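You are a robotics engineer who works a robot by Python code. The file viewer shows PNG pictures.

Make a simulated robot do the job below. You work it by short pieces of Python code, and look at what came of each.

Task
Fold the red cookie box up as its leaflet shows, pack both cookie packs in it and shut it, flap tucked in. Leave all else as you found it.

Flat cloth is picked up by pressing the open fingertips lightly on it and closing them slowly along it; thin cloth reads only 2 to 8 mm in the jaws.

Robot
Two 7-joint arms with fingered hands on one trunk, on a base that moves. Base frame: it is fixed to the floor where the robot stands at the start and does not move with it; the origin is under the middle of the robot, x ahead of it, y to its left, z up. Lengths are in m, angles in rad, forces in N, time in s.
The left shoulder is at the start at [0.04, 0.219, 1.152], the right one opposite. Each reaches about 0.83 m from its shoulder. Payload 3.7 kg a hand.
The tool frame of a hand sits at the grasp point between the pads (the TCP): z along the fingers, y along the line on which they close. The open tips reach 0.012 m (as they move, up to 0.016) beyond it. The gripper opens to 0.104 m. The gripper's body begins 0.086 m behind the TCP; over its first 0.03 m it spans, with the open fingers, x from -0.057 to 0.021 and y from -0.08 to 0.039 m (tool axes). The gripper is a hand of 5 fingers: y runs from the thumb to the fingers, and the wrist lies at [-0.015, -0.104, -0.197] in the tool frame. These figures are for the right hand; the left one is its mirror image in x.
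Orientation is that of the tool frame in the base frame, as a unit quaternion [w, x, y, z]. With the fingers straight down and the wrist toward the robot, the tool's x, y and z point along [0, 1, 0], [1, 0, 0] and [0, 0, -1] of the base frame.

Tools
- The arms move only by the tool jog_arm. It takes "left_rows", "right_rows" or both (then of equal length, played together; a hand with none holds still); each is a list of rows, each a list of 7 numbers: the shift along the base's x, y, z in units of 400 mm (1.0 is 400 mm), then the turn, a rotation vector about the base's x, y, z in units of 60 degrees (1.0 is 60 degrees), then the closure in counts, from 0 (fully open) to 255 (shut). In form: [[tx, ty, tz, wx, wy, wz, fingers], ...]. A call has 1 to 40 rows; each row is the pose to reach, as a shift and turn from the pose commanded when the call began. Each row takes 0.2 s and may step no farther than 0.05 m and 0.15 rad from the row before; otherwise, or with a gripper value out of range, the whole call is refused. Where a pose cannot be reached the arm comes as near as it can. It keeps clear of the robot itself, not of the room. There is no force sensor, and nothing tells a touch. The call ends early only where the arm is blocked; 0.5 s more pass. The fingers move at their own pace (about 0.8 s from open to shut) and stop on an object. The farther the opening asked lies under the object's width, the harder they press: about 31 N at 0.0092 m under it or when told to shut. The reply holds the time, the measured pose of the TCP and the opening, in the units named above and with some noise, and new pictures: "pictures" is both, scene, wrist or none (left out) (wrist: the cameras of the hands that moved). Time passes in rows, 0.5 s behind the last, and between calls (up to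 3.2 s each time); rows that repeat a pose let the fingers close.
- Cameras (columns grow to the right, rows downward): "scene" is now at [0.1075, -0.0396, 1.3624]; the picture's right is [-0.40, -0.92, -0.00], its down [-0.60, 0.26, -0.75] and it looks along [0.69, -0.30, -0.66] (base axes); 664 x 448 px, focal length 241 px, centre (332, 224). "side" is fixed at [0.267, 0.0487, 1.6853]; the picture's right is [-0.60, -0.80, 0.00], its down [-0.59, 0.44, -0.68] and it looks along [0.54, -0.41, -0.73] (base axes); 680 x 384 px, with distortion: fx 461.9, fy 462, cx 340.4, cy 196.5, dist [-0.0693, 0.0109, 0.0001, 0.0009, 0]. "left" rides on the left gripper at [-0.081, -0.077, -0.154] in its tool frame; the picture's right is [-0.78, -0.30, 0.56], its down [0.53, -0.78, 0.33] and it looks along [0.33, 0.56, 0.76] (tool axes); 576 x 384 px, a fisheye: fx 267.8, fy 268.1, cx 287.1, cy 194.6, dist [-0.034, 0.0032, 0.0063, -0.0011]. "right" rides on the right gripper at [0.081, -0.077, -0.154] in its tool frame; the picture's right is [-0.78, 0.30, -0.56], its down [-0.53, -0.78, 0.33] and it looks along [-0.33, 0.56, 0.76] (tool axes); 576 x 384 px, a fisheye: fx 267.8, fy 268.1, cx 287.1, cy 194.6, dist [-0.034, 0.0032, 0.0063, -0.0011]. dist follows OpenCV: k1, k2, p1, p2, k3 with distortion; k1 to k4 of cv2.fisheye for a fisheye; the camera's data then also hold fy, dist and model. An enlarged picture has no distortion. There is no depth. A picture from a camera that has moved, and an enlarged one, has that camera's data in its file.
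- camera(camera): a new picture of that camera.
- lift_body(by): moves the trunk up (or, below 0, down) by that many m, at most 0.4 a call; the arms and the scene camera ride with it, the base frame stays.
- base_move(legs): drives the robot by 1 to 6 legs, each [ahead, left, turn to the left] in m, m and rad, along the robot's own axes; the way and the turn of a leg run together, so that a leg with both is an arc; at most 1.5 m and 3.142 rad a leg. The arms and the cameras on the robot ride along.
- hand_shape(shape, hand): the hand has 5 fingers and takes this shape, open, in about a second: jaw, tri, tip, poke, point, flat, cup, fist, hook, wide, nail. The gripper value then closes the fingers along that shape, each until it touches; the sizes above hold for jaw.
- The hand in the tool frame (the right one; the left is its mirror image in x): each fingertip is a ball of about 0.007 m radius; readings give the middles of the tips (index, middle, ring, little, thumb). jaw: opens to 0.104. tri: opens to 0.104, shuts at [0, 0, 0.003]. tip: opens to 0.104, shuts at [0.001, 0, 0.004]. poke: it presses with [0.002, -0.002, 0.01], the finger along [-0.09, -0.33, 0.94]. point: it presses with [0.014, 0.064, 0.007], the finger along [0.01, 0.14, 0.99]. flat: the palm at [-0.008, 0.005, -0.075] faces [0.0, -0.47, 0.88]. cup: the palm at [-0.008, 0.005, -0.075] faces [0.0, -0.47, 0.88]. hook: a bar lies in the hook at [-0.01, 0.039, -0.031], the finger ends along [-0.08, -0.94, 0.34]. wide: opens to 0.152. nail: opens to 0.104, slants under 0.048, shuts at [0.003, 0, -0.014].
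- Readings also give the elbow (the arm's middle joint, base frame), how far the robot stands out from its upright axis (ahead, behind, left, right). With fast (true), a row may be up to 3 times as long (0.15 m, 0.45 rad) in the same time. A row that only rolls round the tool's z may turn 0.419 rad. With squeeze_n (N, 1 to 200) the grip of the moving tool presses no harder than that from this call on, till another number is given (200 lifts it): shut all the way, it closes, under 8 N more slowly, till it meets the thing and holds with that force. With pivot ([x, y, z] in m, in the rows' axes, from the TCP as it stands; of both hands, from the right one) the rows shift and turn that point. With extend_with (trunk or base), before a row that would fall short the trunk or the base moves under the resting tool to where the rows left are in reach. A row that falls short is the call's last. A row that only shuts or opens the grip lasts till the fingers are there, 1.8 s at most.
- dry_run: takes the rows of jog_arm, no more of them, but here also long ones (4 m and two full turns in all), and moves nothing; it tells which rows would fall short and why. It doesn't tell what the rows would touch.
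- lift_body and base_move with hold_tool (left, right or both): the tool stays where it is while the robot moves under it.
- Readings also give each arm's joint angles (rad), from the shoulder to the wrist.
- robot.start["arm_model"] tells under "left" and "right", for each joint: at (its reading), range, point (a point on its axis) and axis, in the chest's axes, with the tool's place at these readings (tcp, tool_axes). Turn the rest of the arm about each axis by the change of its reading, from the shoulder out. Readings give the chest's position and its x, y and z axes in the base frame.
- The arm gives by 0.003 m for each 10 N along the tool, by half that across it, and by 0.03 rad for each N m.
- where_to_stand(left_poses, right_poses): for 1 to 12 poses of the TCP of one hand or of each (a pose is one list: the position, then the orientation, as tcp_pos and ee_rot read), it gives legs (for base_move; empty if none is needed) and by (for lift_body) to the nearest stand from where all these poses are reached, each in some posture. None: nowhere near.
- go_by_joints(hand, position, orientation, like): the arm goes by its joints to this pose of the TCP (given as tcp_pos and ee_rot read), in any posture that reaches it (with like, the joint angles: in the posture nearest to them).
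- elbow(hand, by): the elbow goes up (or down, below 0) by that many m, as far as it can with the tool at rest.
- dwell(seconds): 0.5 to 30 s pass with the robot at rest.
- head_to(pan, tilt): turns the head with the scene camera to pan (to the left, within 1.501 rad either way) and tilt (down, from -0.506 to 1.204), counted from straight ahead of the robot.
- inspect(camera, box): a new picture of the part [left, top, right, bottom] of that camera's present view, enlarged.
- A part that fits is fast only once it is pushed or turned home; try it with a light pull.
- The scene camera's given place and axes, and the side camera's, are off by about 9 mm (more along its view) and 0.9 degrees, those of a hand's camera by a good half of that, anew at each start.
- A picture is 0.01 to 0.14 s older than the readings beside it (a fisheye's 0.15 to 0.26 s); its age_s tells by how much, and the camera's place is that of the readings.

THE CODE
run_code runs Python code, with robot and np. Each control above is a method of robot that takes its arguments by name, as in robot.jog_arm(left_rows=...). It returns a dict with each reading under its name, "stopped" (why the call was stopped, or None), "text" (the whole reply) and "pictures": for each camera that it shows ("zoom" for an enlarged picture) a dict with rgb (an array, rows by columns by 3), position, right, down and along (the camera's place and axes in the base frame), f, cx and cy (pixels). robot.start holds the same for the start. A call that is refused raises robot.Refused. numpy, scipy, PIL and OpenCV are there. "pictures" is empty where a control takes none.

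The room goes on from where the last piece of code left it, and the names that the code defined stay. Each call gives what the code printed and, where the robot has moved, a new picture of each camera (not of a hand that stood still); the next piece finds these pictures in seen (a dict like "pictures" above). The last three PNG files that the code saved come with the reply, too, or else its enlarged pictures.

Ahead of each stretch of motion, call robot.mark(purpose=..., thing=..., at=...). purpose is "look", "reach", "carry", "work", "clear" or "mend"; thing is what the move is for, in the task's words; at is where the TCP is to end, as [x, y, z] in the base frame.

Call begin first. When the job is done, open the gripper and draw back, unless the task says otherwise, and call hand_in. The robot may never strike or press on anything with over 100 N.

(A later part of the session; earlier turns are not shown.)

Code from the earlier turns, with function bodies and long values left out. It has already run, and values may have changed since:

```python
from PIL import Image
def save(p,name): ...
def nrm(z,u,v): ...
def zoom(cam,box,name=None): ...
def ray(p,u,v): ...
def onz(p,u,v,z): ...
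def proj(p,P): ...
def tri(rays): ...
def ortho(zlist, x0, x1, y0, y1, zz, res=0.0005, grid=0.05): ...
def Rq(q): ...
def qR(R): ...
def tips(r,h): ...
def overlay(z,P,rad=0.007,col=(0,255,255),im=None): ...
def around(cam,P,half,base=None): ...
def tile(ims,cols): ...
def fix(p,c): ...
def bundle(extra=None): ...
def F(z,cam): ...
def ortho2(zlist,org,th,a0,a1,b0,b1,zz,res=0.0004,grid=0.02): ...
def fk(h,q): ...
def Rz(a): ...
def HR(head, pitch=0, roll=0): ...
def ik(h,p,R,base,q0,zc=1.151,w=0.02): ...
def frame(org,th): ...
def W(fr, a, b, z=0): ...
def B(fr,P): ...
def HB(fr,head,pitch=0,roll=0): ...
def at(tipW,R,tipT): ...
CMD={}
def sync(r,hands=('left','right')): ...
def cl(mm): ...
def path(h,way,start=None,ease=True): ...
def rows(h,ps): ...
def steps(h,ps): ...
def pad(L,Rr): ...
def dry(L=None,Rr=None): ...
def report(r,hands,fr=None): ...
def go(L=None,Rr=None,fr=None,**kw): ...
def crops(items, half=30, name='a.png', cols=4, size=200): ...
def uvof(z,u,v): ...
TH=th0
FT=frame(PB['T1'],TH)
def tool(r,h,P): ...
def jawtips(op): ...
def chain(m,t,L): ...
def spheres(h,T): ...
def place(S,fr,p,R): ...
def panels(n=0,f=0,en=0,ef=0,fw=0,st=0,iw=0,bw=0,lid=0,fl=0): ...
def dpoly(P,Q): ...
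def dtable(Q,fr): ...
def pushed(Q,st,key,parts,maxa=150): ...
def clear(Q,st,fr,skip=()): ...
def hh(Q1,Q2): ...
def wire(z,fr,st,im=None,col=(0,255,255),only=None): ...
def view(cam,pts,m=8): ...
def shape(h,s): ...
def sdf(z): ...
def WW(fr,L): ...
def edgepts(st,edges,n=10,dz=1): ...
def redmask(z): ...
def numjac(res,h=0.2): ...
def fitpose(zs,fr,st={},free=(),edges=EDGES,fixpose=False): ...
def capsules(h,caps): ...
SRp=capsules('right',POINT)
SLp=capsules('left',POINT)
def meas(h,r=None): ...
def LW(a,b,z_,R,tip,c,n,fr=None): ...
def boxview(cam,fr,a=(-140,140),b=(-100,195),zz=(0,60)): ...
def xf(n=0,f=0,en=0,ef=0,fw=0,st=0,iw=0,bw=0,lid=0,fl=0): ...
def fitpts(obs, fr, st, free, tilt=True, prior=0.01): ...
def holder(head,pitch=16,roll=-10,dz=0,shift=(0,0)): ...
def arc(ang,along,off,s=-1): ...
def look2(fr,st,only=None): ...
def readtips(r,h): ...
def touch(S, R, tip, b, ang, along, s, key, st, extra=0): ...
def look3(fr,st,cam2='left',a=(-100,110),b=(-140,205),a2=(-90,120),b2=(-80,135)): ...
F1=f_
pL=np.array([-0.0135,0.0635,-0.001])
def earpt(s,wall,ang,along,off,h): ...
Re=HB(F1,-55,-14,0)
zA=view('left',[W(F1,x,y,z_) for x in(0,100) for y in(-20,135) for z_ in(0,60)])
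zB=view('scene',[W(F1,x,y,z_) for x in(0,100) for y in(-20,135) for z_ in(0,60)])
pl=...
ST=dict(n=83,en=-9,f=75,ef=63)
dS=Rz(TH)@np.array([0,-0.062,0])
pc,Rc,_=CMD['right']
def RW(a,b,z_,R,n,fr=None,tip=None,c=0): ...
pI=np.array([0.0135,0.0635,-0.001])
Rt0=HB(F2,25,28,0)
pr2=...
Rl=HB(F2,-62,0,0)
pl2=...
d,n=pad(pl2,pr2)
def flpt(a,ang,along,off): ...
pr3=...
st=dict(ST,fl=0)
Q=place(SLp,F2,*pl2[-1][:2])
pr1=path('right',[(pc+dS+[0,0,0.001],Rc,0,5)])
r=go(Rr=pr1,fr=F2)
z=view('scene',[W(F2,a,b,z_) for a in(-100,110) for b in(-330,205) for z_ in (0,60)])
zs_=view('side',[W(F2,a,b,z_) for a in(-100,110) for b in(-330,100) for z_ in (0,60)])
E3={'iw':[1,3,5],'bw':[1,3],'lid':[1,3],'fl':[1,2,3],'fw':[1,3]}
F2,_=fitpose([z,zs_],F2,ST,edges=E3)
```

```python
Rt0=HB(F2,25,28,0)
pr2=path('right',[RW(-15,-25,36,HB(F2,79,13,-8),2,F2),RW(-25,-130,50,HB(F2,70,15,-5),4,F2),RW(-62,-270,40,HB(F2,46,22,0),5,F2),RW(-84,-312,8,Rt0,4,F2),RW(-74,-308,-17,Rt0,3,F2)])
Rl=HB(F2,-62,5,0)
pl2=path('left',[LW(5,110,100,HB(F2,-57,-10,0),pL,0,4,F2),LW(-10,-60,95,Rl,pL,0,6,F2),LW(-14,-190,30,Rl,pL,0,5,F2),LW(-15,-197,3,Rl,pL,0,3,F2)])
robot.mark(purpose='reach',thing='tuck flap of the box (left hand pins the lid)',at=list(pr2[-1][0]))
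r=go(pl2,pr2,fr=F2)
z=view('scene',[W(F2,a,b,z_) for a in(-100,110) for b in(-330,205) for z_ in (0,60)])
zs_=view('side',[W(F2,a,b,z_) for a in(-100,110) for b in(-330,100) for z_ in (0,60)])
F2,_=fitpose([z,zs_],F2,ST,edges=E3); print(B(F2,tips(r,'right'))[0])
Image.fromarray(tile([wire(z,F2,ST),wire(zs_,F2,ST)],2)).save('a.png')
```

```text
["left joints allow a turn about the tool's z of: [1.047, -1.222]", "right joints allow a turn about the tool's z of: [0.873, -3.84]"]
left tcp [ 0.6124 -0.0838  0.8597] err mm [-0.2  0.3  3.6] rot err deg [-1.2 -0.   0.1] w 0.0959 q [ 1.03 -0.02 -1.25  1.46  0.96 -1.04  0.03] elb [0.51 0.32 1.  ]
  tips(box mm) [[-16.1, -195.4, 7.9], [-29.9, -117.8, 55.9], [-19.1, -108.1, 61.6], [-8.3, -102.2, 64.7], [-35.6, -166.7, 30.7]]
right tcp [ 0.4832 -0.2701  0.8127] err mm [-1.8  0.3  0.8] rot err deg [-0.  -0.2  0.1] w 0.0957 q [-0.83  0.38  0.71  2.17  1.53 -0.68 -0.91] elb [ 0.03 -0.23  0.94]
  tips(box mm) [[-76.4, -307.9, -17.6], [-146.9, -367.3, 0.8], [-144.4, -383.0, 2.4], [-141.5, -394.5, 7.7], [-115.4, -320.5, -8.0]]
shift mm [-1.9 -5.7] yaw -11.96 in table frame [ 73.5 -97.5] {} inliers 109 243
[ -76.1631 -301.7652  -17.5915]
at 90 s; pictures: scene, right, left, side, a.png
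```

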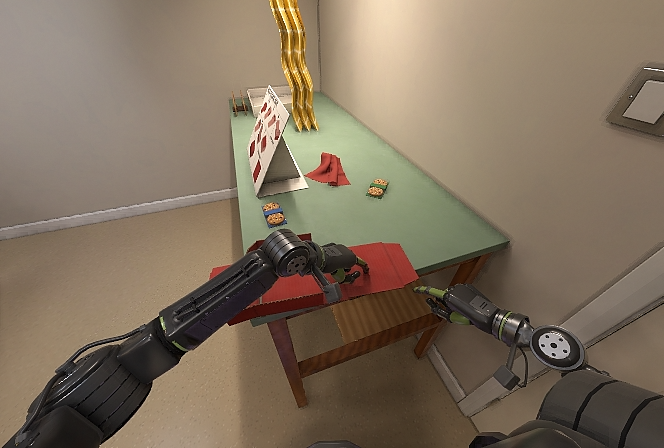

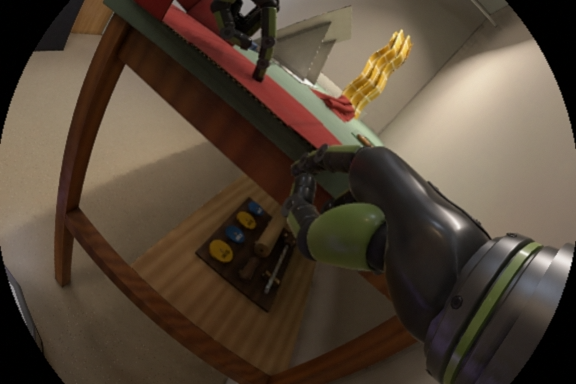

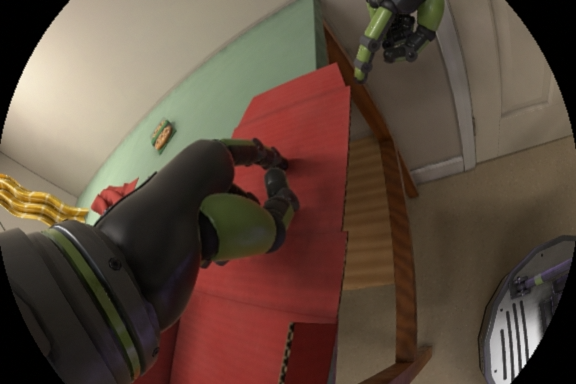

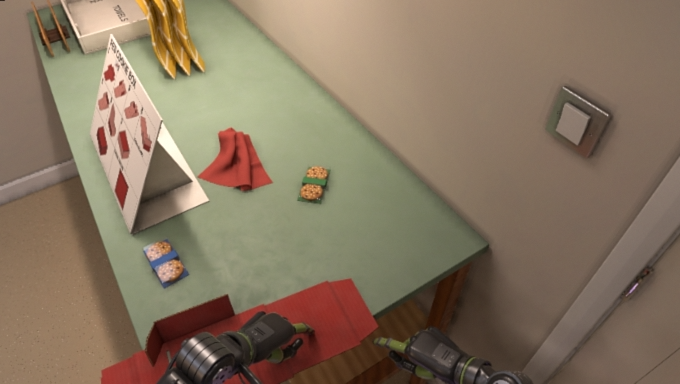

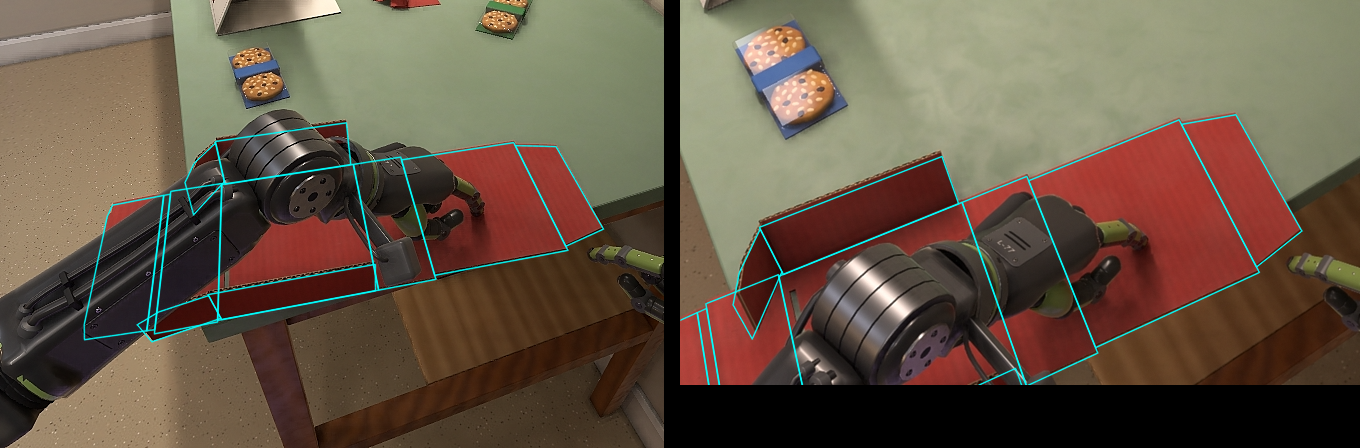

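```python
pr3=path('right',[RW(-53,-303,-17,Rt0,2,F2),RW(*flpt(-51,33,37,10),Rt0,3,F2),RW(*flpt(-44,66,38,8.5),HB(F2,38,24,0),2,F2),RW(*flpt(-38,97,39,8.5),HB(F2,48,20,0),2,F2),RW(*flpt(-36,129,39,8.5),HB(F2,52,18,0),3,F2)])
p,R,c=CMD['left']; pl=path('left',[(p+[0,0,-0.003],R,0,2)])
robot.mark(purpose='work',thing='tuck flap of the box: pre-crease it',at=list(pr3[-1][0]))
r=go(pl,pr3,fr=F2)
def lookT(fr,st,a=(-90,90),b=(-320,-120),zz=(0,50),cams=('scene','side','left','right')):
    zs={c:view(c,[W(fr,x,y,z_) for x in a for y in b for z_ in zz]) for c in cams}
    Image.fromarray(tile([zs[c]['rgb'] for c in cams],2)).save('a.png'); Image.fromarray(tile([wire(zs[c],fr,st) for c in cams],2)).save('b.png'); return zs
zs=lookT(F2,dict(ST,fl=125))
```

```text
["left joints allow a turn about the tool's z of: [1.047, -1.222]", "right joints allow a turn about the tool's z of: [1.92, -2.967]"]
left tcp [ 0.6138 -0.0853  0.8604] err mm [ 1.2 -1.2  7.3] rot err deg [-1.8 -0.2  0.6] w 0.0002 q [ 1.02 -0.02 -1.25  1.46  0.95 -1.02  0.04] elb [0.5  0.32 0.99]
  tips(box mm) [[-13.7, -190.7, 7.8], [-28.1, -112.4, 56.5], [-17.4, -102.6, 62.1], [-6.6, -96.6, 65.3], [-33.3, -161.6, 31.7]]
right tcp [ 0.5451 -0.2518  0.8783] err mm [-1.2  0.1  2.6] rot err deg [ 0.2 -0.2 -0.2] w 0.0 q [-0.62  0.92  0.66  2.04  1.72 -0.99 -0.81] elb [ 0.14 -0.36  0.99]
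  tips(box mm) [[-37.3, -250.7, 37.8], [-71.0, -333.0, 71.5], [-61.6, -345.6, 73.8], [-53.2, -353.8, 79.4], [-65.4, -278.7, 54.6]]
at 93 s; pictures: scene, right, left, side, a.png, b.png
```

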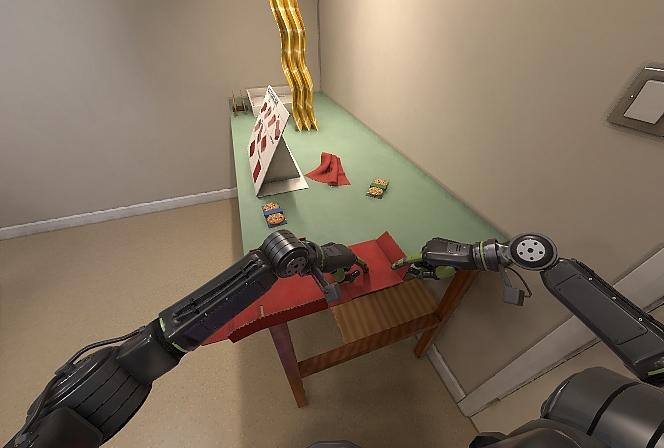

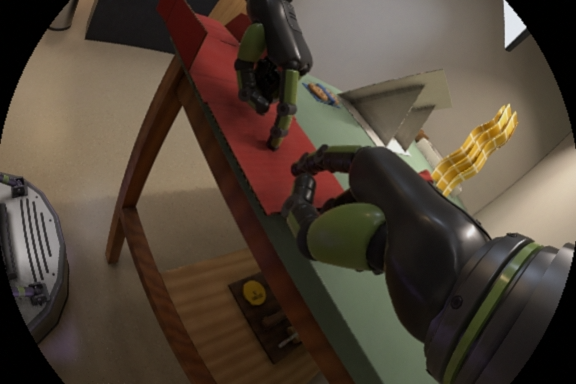

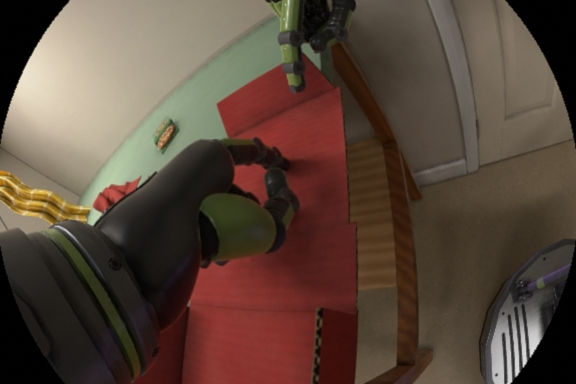

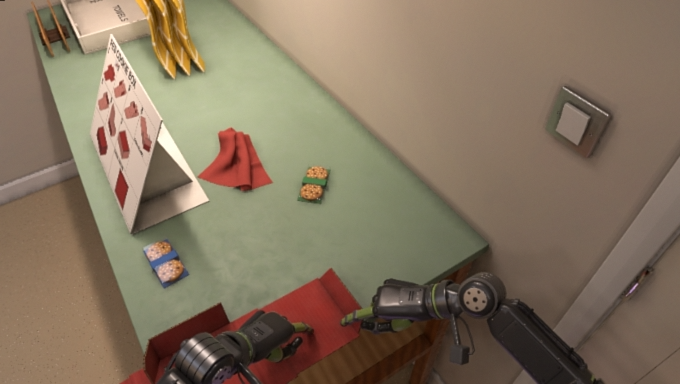

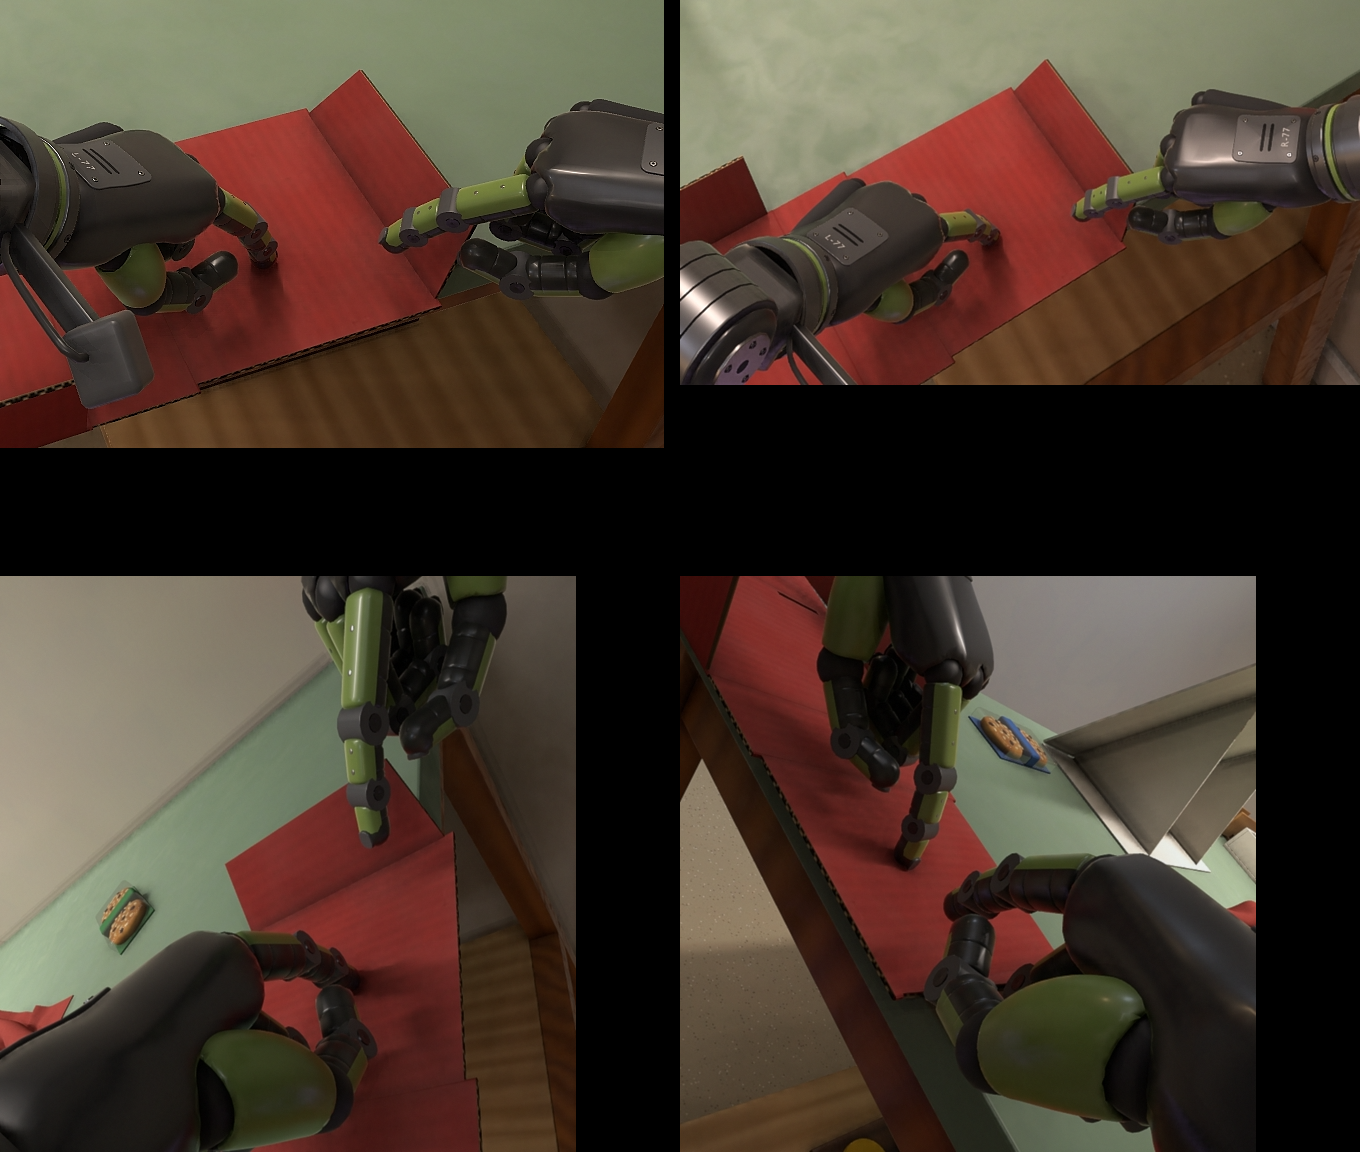

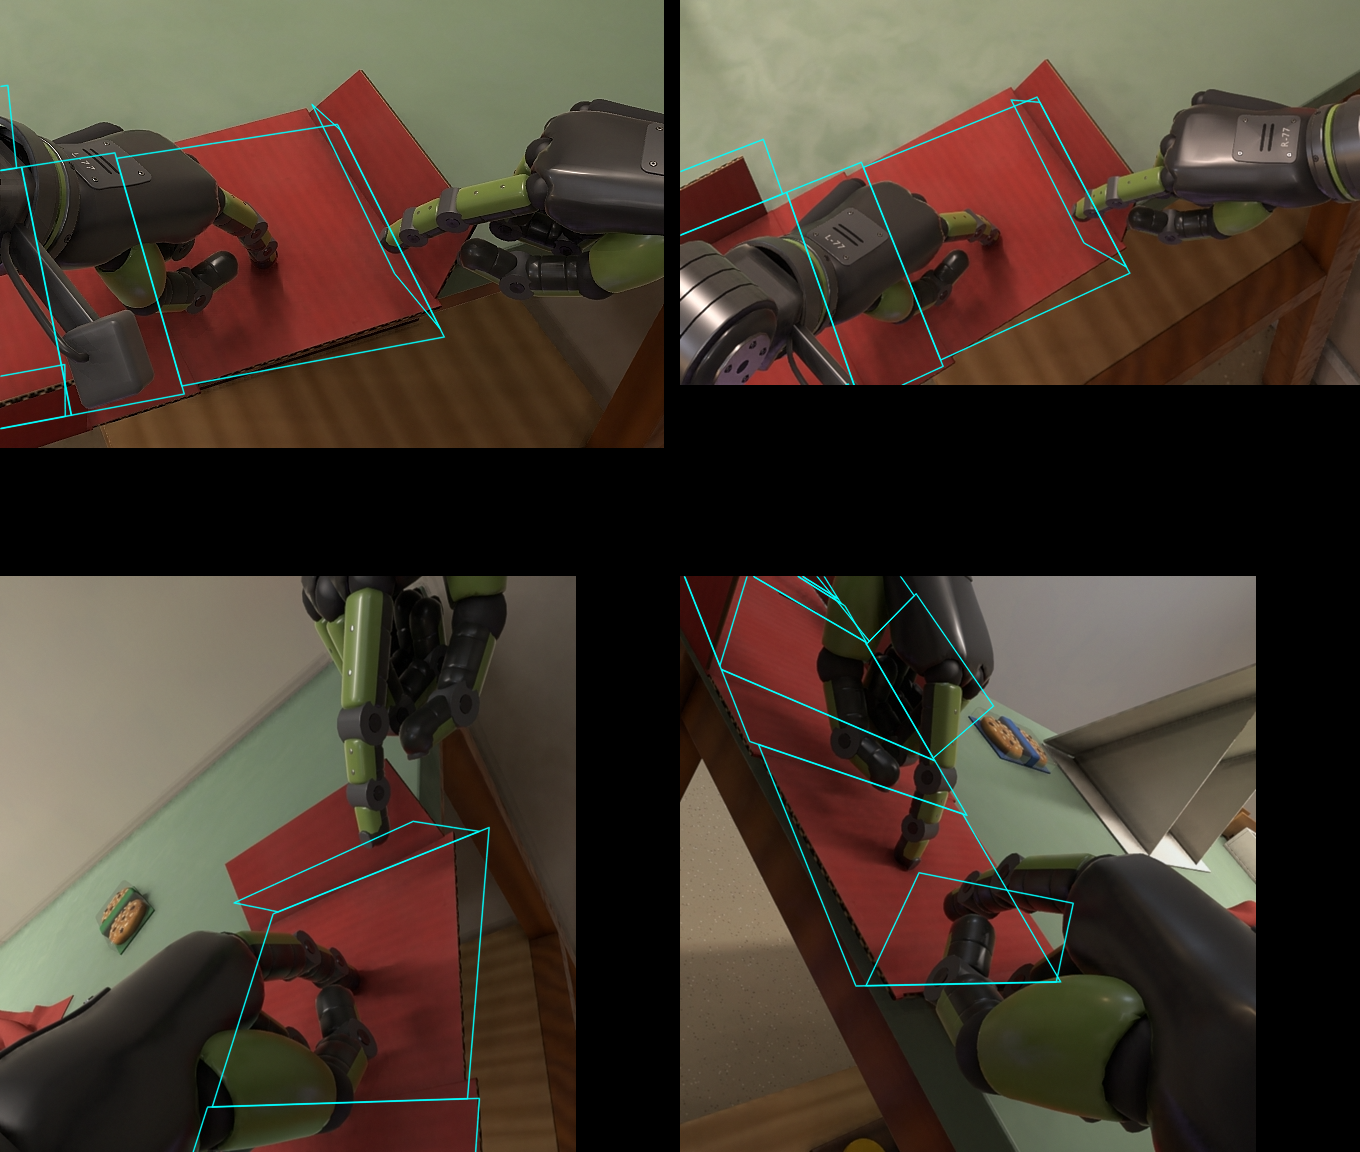

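```python
z=zs['scene'];z2=zs['side'];z3=zs['left']
f_,s_=fitpts([(z,(307,109),'lid',(77,-269,2)),(z,(441,306),'lid',(-77,-269,2)),(z,(361,70),'fl',(60.5,-316,2)),(z,(200,392),'bw',(-81.5,-131,2)),
 (z2,(1010-680,87),'lid',(77,-269,2)),(z2,(1046-680,60),'fl',(60.5,-316,2)),(z2,(1126-680,248),'lid',(-77,-269,2)),(z2,(955-680,362),'bw',(-81.5,-131,2)),(z2,(845-680,173),'bw',(81.5,-131,2)),(z2,(745-680,158),'f',(137,-72,1)),
 (z3,(226,864-576),'fl',(60.5,-316,2)),(z3,(386,759-576),'fl',(-60.5,-316,2)),(z3,(454,833-576),'lid',(-77,-269,2))],F2,dict(ST,fl=40),['fl','f'],tilt=False)
F2=f_; ST['fl']=s_['fl']
print(clear(place(SRp,F2,*meas('right')),ST,F2),B(F2,tips(r,'right'))[0],B(F2,tips(r,'left'))[0])
print('table edge in box frame',B(F2,W(FT,0,0)),B(F2,W(FT,150,0)),B(F2,W(FT,0,-250)),B(F2,W(FT,0,-400)))
```

```text
shift [-19.5   1.8  -0. ] rot [0.  0.  7.6] yaw -4.3 table frame [ 54.4 -93.1] {'fl': 61.6, 'f': 73.0} res [0.6 0.1 0.7 0.  0.6 0.7 0.4 0.3 1.4 0.4 0.9 1.3 1.8]
{'fl': (7, 1)} [ -51.24   -247.9074   37.8307] [ -19.9172 -191.6273    7.8104]
table edge in box frame [-54.2714  93.1569   0.    ] [95.7285 92.9869  0.    ] [ -54.5549 -156.8429    0.    ] [ -54.7249 -306.8428    0.    ]
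at 93 s; pictures: none, as the robot has not moved
```

```python
ST['f']=74.5
Rl=HB(F2,-84,14,8)
pl=path('left',[LW(-20,-185,35,HB(F2,-69,5,0),pL,0,2,F2),LW(-32,-110,85,HB(F2,-72,5,2),pL,0,3,F2),LW(-40,-10,70,HB(F2,-80,10,6),pL,0,4,F2),LW(-42,20,25,Rl,pL,0,3,F2),LW(-42,21,2,Rl,pL,0,3,F2)])
Rb0=HB(F2,12,26,0)
pr=path('right',[RW(-75,-252,58,HB(F2,40,18,0),2,F2),RW(-112,-215,45,HB(F2,26,22,0),3,F2),RW(-108,-155,5,Rb0,4,F2),RW(-92,-140,-17,Rb0,3,F2)])
d,n=pad(pl,pr)
for (p_,R_,c),(q,Rq_,_) in zip(d['left'],d['right']):
    Q=place(SLp,F2,p_,R_); QH=place(SRp,F2,q,Rq_); print('L',clear(Q,ST,F2),hh(Q,QH),'R',clear(QH,ST,F2),np.round(q+Rq_@[-0.015,-0.104,-0.197],2))
def bwpt(a,ang,along,off):
    T=xf(bw=ang)['bw']; return T[0]@np.array([a,-75-along,1-off])+T[1]
prB=path('right',[RW(-66,-137,-17,Rb0,2,F2),RW(*bwpt(-66,30,60,10),Rb0,3,F2),RW(*bwpt(-65,60,56,9),HB(F2,32,18,0),3,F2),RW(*bwpt(-64,90,50,8.5),HB(F2,55,8,0),3,F2),
  RW(*bwpt(-64,122,48,8.5),HB(F2,70,-2,0),3,F2),RW(*bwpt(-64,155,48,8.5),HB(F2,75,-8,0),3,F2)],start=pr[-1])
st=dict(ST,bw=0); Q=place(SLp,F2,pl[-1][0]+[0,0,0.006],pl[-1][1])
for i,(q,Rq_,_) in enumerate(prB):
    QH=place(SRp,F2,q,Rq_); print(np.round(B(F2,q+Rq_@pI)),pushed(QH,st,'bw',['bw','lid'],179),clear(QH,st,F2),hh(Q,QH),'L',{k:v for k,v in clear(Q,st,F2).items() if k in('lid','fl','bw')})
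dry(pl,d['right']+prB);
```

```text
L {'lid': (4, 0), 'table': (6, 0)} (62, 0, 0) R {} [ 0.42 -0.36  1.04]
L {} (75, 0, 0) R {} [ 0.4  -0.36  1.05]
L {} (90, 0, 0) R {} [ 0.37 -0.34  1.05]
L {} (110, 0, 0) R {} [ 0.34 -0.31  1.04]
L {} (125, 0, 0) R {} [ 0.32 -0.28  1.02]
L {} (133, 0, 0) R {} [ 0.31 -0.24  1.01]
L {} (143, 0, 0) R {} [ 0.31 -0.21  0.99]
L {} (152, 0, 0) R {} [ 0.3  -0.18  0.98]
L {} (159, 0, 0) R {} [ 0.3  -0.17  0.97]
L {} (162, 0, 0) R {} [ 0.31 -0.16  0.96]
L {'n': (12, 4), 'en': (13, 4)} (161, 0, 0) R {} [ 0.32 -0.15  0.95]
L {'n': (11, 4), 'en': (11, 4)} (159, 0, 0) R {'bw': (13, 0), 'lid': (14, 0)} [ 0.32 -0.15  0.95]
L {'base': (5, 0), 'n': (10, 4), 'en': (10, 4), 'table': (7, 0)} (158, 0, 0) R {'bw': (13, 0), 'lid': (14, 0)} [ 0.32 -0.15  0.95]
L {'base': (-3, 0), 'n': (9, 4), 'en': (9, 4), 'fw': (12, 1), 'table': (-1, 0)} (157, 0, 0) R {'bw': (13, 0), 'lid': (14, 0)} [ 0.32 -0.15  0.95]
L {'base': (-7, 0), 'n': (8, 4), 'en': (8, 4), 'fw': (8, 1), 'table': (-5, 0)} (156, 0, 0) R {'bw': (13, 0), 'lid': (14, 0)} [ 0.32 -0.15  0.95]
[ -79. -139.  -17.] 0 {'bw': (4, 0), 'lid': (3, 0)} (152, 0, 0) L {}
[ -66. -137.  -17.] 11 {'bw': (4, 0), 'lid': (1, 0), 'table': (5, 0)} (148, 0, 0) L {}
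[ -66. -136.   -9.] 17 {'bw': (4, 0), 'lid': (0, 0), 'table': (5, 0)} (146, 0, 0) L {}
[ -66. -134.    7.] 30 {'bw': (5, 0), 'lid': (0, 0), 'table': (7, 0)} (143, 0, 0) L {}
[ -66. -132.   22.] 41 {'bw': (9, 0), 'lid': (0, 0)} (142, 0, 0) L {}
[ -65. -128.   32.] 49 {'bw': (9, 0), 'lid': (0, 0)} (139, 0, 0) L {}
[ -65. -119.   40.] 57 {'bw': (7, 0), 'lid': (0, 0)} (132, 0, 0) L {}
[ -65. -111.   45.] 64 {'bw': (5, 0), 'lid': (1, 0)} (125, 0, 0) L {}
[ -65. -102.   49.] 71 {'bw': (2, 0), 'lid': (0, 0)} (118, 0, 0) L {}
[-64. -92.  51.] 80 {'bw': (1, 0), 'lid': (1, 0)} (109, 0, 0) L {}
[-64. -83.  51.] 89 {'bw': (0, 0), 'lid': (1, 0)} (101, 0, 0) L {}
[-64. -75.  50.] 100 {'bw': (1, 0), 'lid': (2, 0)} (92, 0, 0) L {}
[-64. -65.  49.] 111 {'n': (15, 0), 'bw': (0, 0), 'lid': (3, 0)} (83, 0, 0) L {}
[-64. -57.  46.] 121 {'n': (14, 4), 'bw': (0, 0), 'lid': (3, 0)} (74, 0, 0) L {}
[-64. -48.  41.] 134 {'n': (7, 4), 'bw': (0, 0), 'lid': (4, 0)} (64, 0, 0) L {}
[-64. -39.  33.] 148 {'n': (3, 4), 'bw': (0, 0), 'lid': (4, 0)} (55, 0, 0) L {'lid': (-1, 5), 'fl': (-18, 5)}
[-64. -35.  29.] 155 {'n': (1, 4), 'bw': (1, 0), 'lid': (4, 0)} (50, 0, 0) L {'lid': (-17, 5), 'fl': (-17, 5)}
left rows 32 max step [0.036 0.053]
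right rows 32 max step [0.028 0.157]
right hand would fall short: row 6, 7, 8, 9, 10, 11, 12, 13, 14, 15, 19, 20, 21, 22, 23, 24, 25 (row 6: joint 4 at its end (1 is at the shoulder); short by 0.012 m and 0.035 rad; another posture of the arm reaches the last pose; with extend_with the robot looks for a place from which the rows are in reach)
left fingertips at the last pose, as now bent (base frame): [[0.611, 0.067, 0.861], [0.627, 0.148, 0.904], [0.64, 0.153, 0.91], [0.653, 0.154, 0.914], [0.604, 0.103, 0.879]]
right fingertips at the last pose, as now bent (base frame): [[0.584, 0.011, 0.889], [0.586, -0.055, 0.956], [0.599, -0.062, 0.96], [0.611, -0.066, 0.965], [0.57, -0.014, 0.92]]
at 93 s; pictures: scene, side
```

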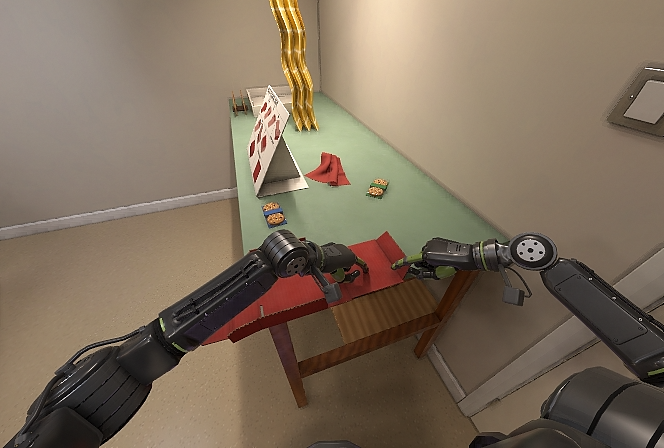

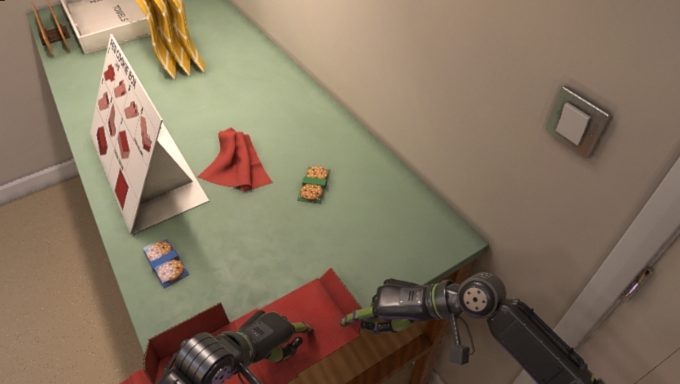

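```python
Rb0=HB(F2,28,33,0)
pr=path('right',[RW(-75,-254,58,HB(F2,46,19,0),2,F2),RW(-108,-222,42,HB(F2,38,26,0),3,F2),RW(-106,-165,0,Rb0,4,F2),RW(-92,-146,-17,Rb0,3,F2)])
d,n=pad(pl,pr)
for (p_,R_,c),(q,Rq_,_) in zip(d['left'],d['right']):
    QH=place(SRp,F2,q,Rq_); print('R',clear(QH,ST,F2),end='; ')
def planB(fr,start,sh=0):
    return path('right',[RW(-66,-135,-17,HB(fr,28,33,0),2,fr),RW(*bwpt(-67,30,58,10),HB(fr,30,33,0),3,fr),RW(*bwpt(-66,60,54,9),HB(fr,42,24,0),3,fr),RW(*bwpt(-65,90,49,8.5),HB(fr,60,12,0),4,fr)],start=start)
prB=planB(F2,pr[-1])
prC=path('right',[RW(*bwpt(-64,122,48,8.5),HB(F2,74,0,2),3,F2),RW(*bwpt(-64,155,48,8.5),HB(F2,80,-10,4),3,F2)],start=prB[-1])
st=dict(ST,bw=0); Q=place(SLp,F2,pl[-1][0]+[0,0,0.006],pl[-1][1]); print()
for i,(q,Rq_,_) in enumerate(prB+prC):
    QH=place(SRp,F2,q,Rq_); print(np.round(B(F2,q+Rq_@pI)),pushed(QH,st,'bw',['bw','lid'],179),clear(QH,st,F2),hh(Q,QH))
dry(pl,d['right']+prB+prC);
```

```text
R {}; R {}; R {}; R {}; R {}; R {}; R {}; R {}; R {}; R {}; R {}; R {'lid': (15, 0)}; R {'lid': (15, 0)}; R {'lid': (15, 0)}; R {'lid': (15, 0)}; 
[ -79. -141.  -17.] 0 {'bw': (8, 0), 'lid': (4, 0)} (155, 0, 0)
[ -66. -135.  -17.] 8 {'bw': (7, 0), 'lid': (1, 0), 'table': (5, 0)} (147, 0, 0)
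[ -66. -133.  -10.] 14 {'bw': (5, 0), 'lid': (0, 0), 'table': (5, 0)} (144, 0, 0)
[ -66. -132.    6.] 27 {'bw': (6, 0), 'lid': (1, 0), 'table': (7, 0)} (142, 0, 0)
[ -67. -130.   21.] 37 {'bw': (7, 0), 'lid': (0, 0)} (141, 0, 0)
[ -67. -125.   31.] 46 {'bw': (7, 0), 'lid': (1, 0)} (137, 0, 0)
[ -66. -118.   38.] 54 {'bw': (4, 0), 'lid': (0, 0)} (131, 0, 0)
[ -66. -110.   43.] 62 {'bw': (3, 0), 'lid': (1, 0)} (124, 0, 0)
[ -66. -102.   46.] 70 {'bw': (2, 0), 'lid': (1, 0)} (117, 0, 0)
[-65. -93.  48.] 79 {'bw': (1, 0), 'lid': (1, 0)} (109, 0, 0)
[-65. -86.  50.] 86 {'bw': (0, 0), 'lid': (1, 0)} (103, 0, 0)
[-65. -83.  50.] 89 {'bw': (0, 0), 'lid': (1, 0)} (101, 0, 0)
[-65. -78.  50.] 96 {'bw': (0, 0), 'lid': (2, 0)} (95, 0, 0)
[-64. -67.  49.] 109 {'n': (15, 0), 'bw': (0, 0), 'lid': (3, 0)} (84, 0, 0)
[-64. -57.  46.] 121 {'n': (15, 0), 'bw': (0, 0), 'lid': (3, 0)} (74, 0, 0)
[-64. -48.  40.] 135 {'n': (10, 4), 'bw': (1, 0), 'lid': (5, 0)} (64, 0, 0)
[-64. -39.  33.] 149 {'n': (7, 4), 'bw': (1, 0), 'lid': (5, 0)} (54, 0, 0)
[-64. -35.  29.] 155 {'n': (6, 4), 'bw': (1, 0), 'lid': (4, 0)} (50, 0, 0)
left rows 33 max step [0.036 0.053]
right rows 33 max step [0.024 0.139]
every row is in reach
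left fingertips at the last pose, as now bent (base frame): [[0.611, 0.067, 0.861], [0.627, 0.148, 0.904], [0.64, 0.153, 0.91], [0.653, 0.154, 0.914], [0.604, 0.103, 0.879]]
right fingertips at the last pose, as now bent (base frame): [[0.584, 0.011, 0.889], [0.597, -0.054, 0.956], [0.611, -0.06, 0.959], [0.623, -0.062, 0.963], [0.575, -0.015, 0.921]]
at 93 s; pictures: scene, side
```

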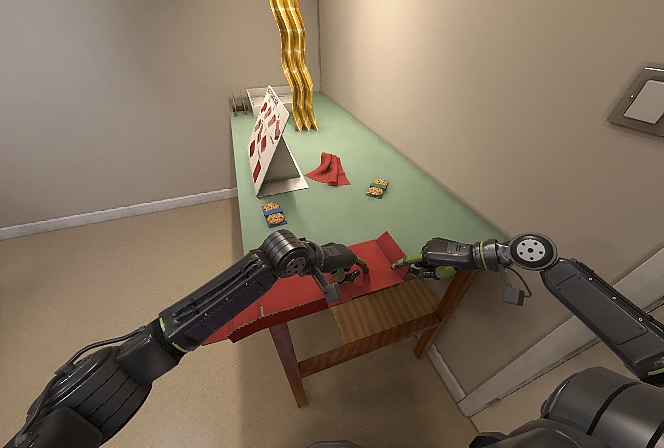

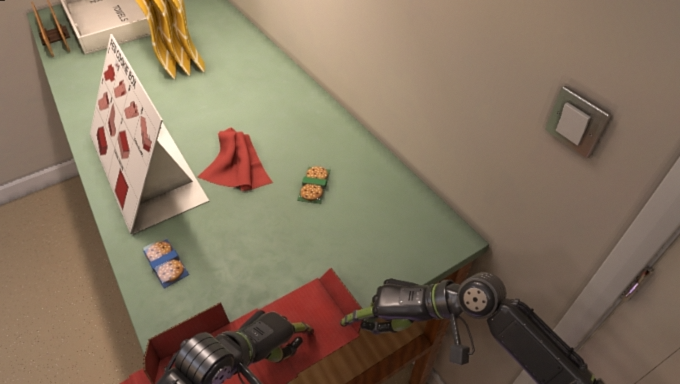

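```python
pl=path('left',[LW(-19,-190,30,HB(F2,-69.6,5,0),pL,0,2,F2),LW(-32,-110,85,HB(F2,-72,5,2),pL,0,3,F2),LW(-40,-10,70,HB(F2,-80,10,6),pL,0,4,F2),LW(-42,20,25,Rl,pL,0,3,F2),LW(-42,21,2,Rl,pL,0,3,F2)])
robot.mark(purpose='reach',thing='back wall of the box (left hand pins the base)',at=list(pr[-1][0]))
r=go(pl,pr,fr=F2)
z=view('scene',[W(F2,a,b,z_) for a in(-100,110) for b in(-330,205) for z_ in (0,60)])
zs_=view('side',[W(F2,a,b,z_) for a in(-100,110) for b in(-330,100) for z_ in (0,60)])
F2,s_=fitpose([z,zs_],F2,ST,free=('fl',),edges=E3); print(B(F2,tips(r,'right'))[0],B(F2,tips(r,'left'))[0],B(F2,W(FT,0,-230)))
Image.fromarray(tile([wire(z,F2,s_),wire(zs_,F2,s_)],2)).save('a.png')
```

```text
["left joints allow a turn about the tool's z of: [2.793, -2.269]", "right joints allow a turn about the tool's z of: [0.524, -4.189]"]
left tcp [0.6248 0.128  0.8532] err mm [-0.9  1.   5.9] rot err deg [-1.1 -0.1 -0.1] w 0.0002 q [ 0.82  0.61 -1.02  1.81  1.45 -0.94 -0.75] elb [0.43 0.51 0.98]
  tips(box mm) [[-43.1, 21.7, 9.7], [-33.4, 106.6, 47.7], [-20.7, 112.3, 54.7], [-9.1, 114.1, 59.6], [-53.5, 60.3, 25.1]]
right tcp [ 0.5064 -0.1307  0.8082] err mm [-0.2  0.4  1. ] rot err deg [-0.1 -0.2 -0.3] w 0.0 q [-0.72  0.23  0.4   2.31  1.29 -0.68 -0.94] elb [ 0.04 -0.18  0.91]
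  tips(box mm) [[-91.7, -144.9, -17.4], [-161.3, -208.8, -6.8], [-158.2, -224.4, -5.6], [-155.2, -236.0, -0.5], [-131.5, -160.3, -11.4]]
shift mm [-3.2  2.2] yaw -5.05 in table frame [ 51.  -91.2] {'fl': np.float64(67.4)} inliers 138 243
[ -86.4226 -147.9186  -17.4021] [-39.9419  19.3186   9.6717] [ -49.3797 -139.3991    0.    ]
at 97 s; pictures: scene, right, left, side, a.png
```

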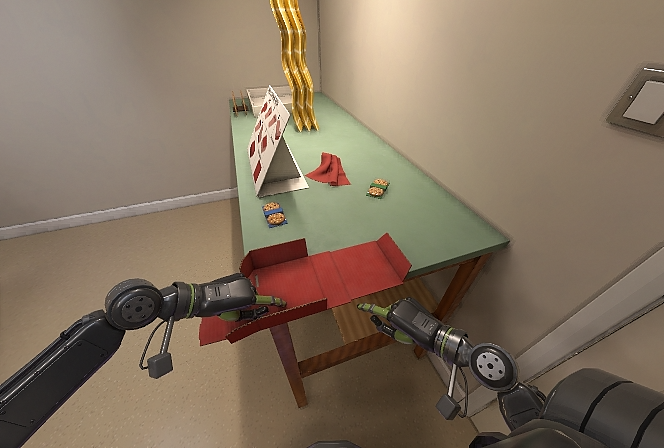

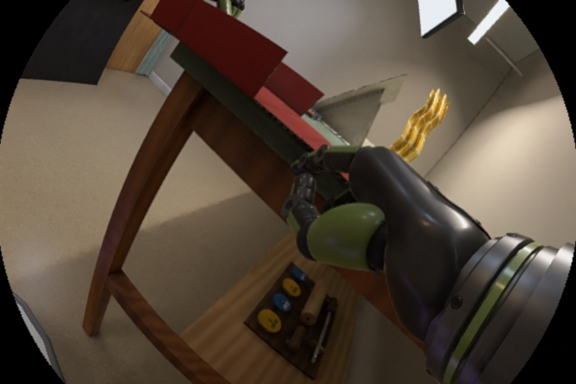

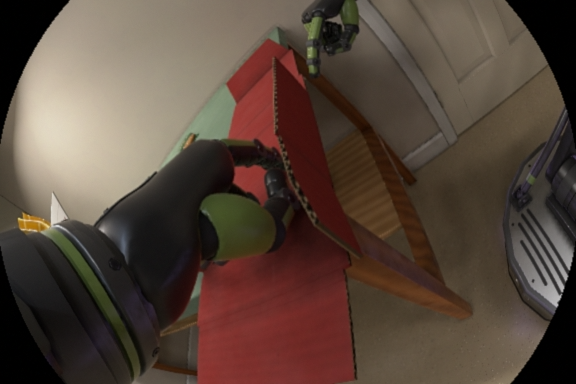

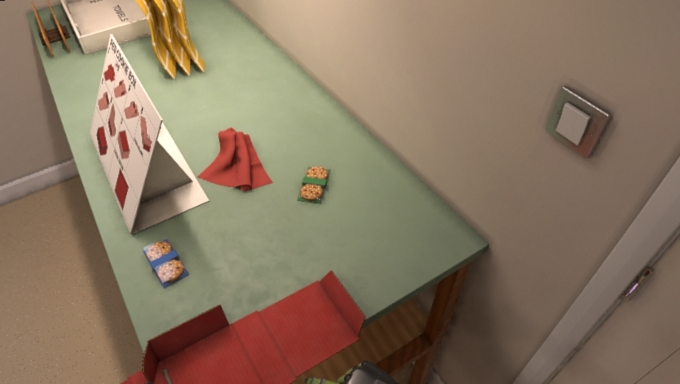

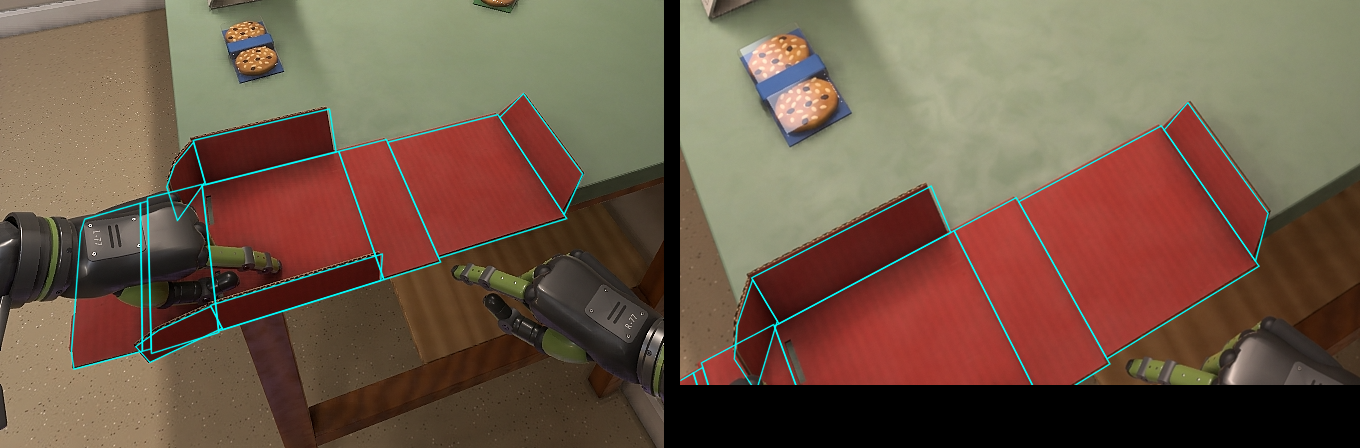

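```python
ST['fl']=65
prB=path('right',[RW(-62,-135,-17,HB(F2,28,33,0),2,F2),RW(*bwpt(-62.5,30,57,10),HB(F2,30,33,0),3,F2),RW(*bwpt(-62,58,53,9),HB(F2,42,24,0),3,F2),RW(*bwpt(-62,86,48,8.5),HB(F2,60,12,0),4,F2)])
p,R,c=CMD['left']; pl=path('left',[(p+[0,0,-0.002],R,0,2)])
robot.mark(purpose='work',thing='back wall of the box: pre-crease it',at=list(prB[-1][0]))
r=go(pl,prB,fr=F2)
zs=lookT(F2,dict(ST,bw=86),a=(-100,100),b=(-140,130),zz=(0,150))
```

```text
["left joints allow a turn about the tool's z of: [2.793, -2.269]", "right joints allow a turn about the tool's z of: [0.698, -3.316]"]
left tcp [0.6263 0.1265 0.8523] err mm [ 0.6 -0.5  7. ] rot err deg [-1.6 -0.1  0.2] w 0.0002 q [ 0.82  0.61 -1.02  1.8   1.46 -0.93 -0.76] elb [0.43 0.51 0.98]
  tips(box mm) [[-38.7, 18.4, 6.9], [-29.8, 103.4, 46.6], [-17.2, 109.4, 53.6], [-5.7, 111.4, 58.5], [-49.2, 56.6, 24.4]]
right tcp [ 0.5544 -0.0988  0.8947] err mm [-0.7 -2.6  1. ] rot err deg [-0.   0.2 -0.1] w 0.0 q [-0.02  0.77  0.14  2.27  1.33 -1.35 -0.44] elb [ 0.25 -0.32  0.93]
  tips(box mm) [[-62.4, -89.8, 48.3], [-82.3, -171.6, 90.3], [-71.0, -182.4, 93.1], [-61.2, -188.9, 98.7], [-85.5, -118.9, 68.5]]
at 100 s; pictures: scene, right, side, a.png, b.png
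```

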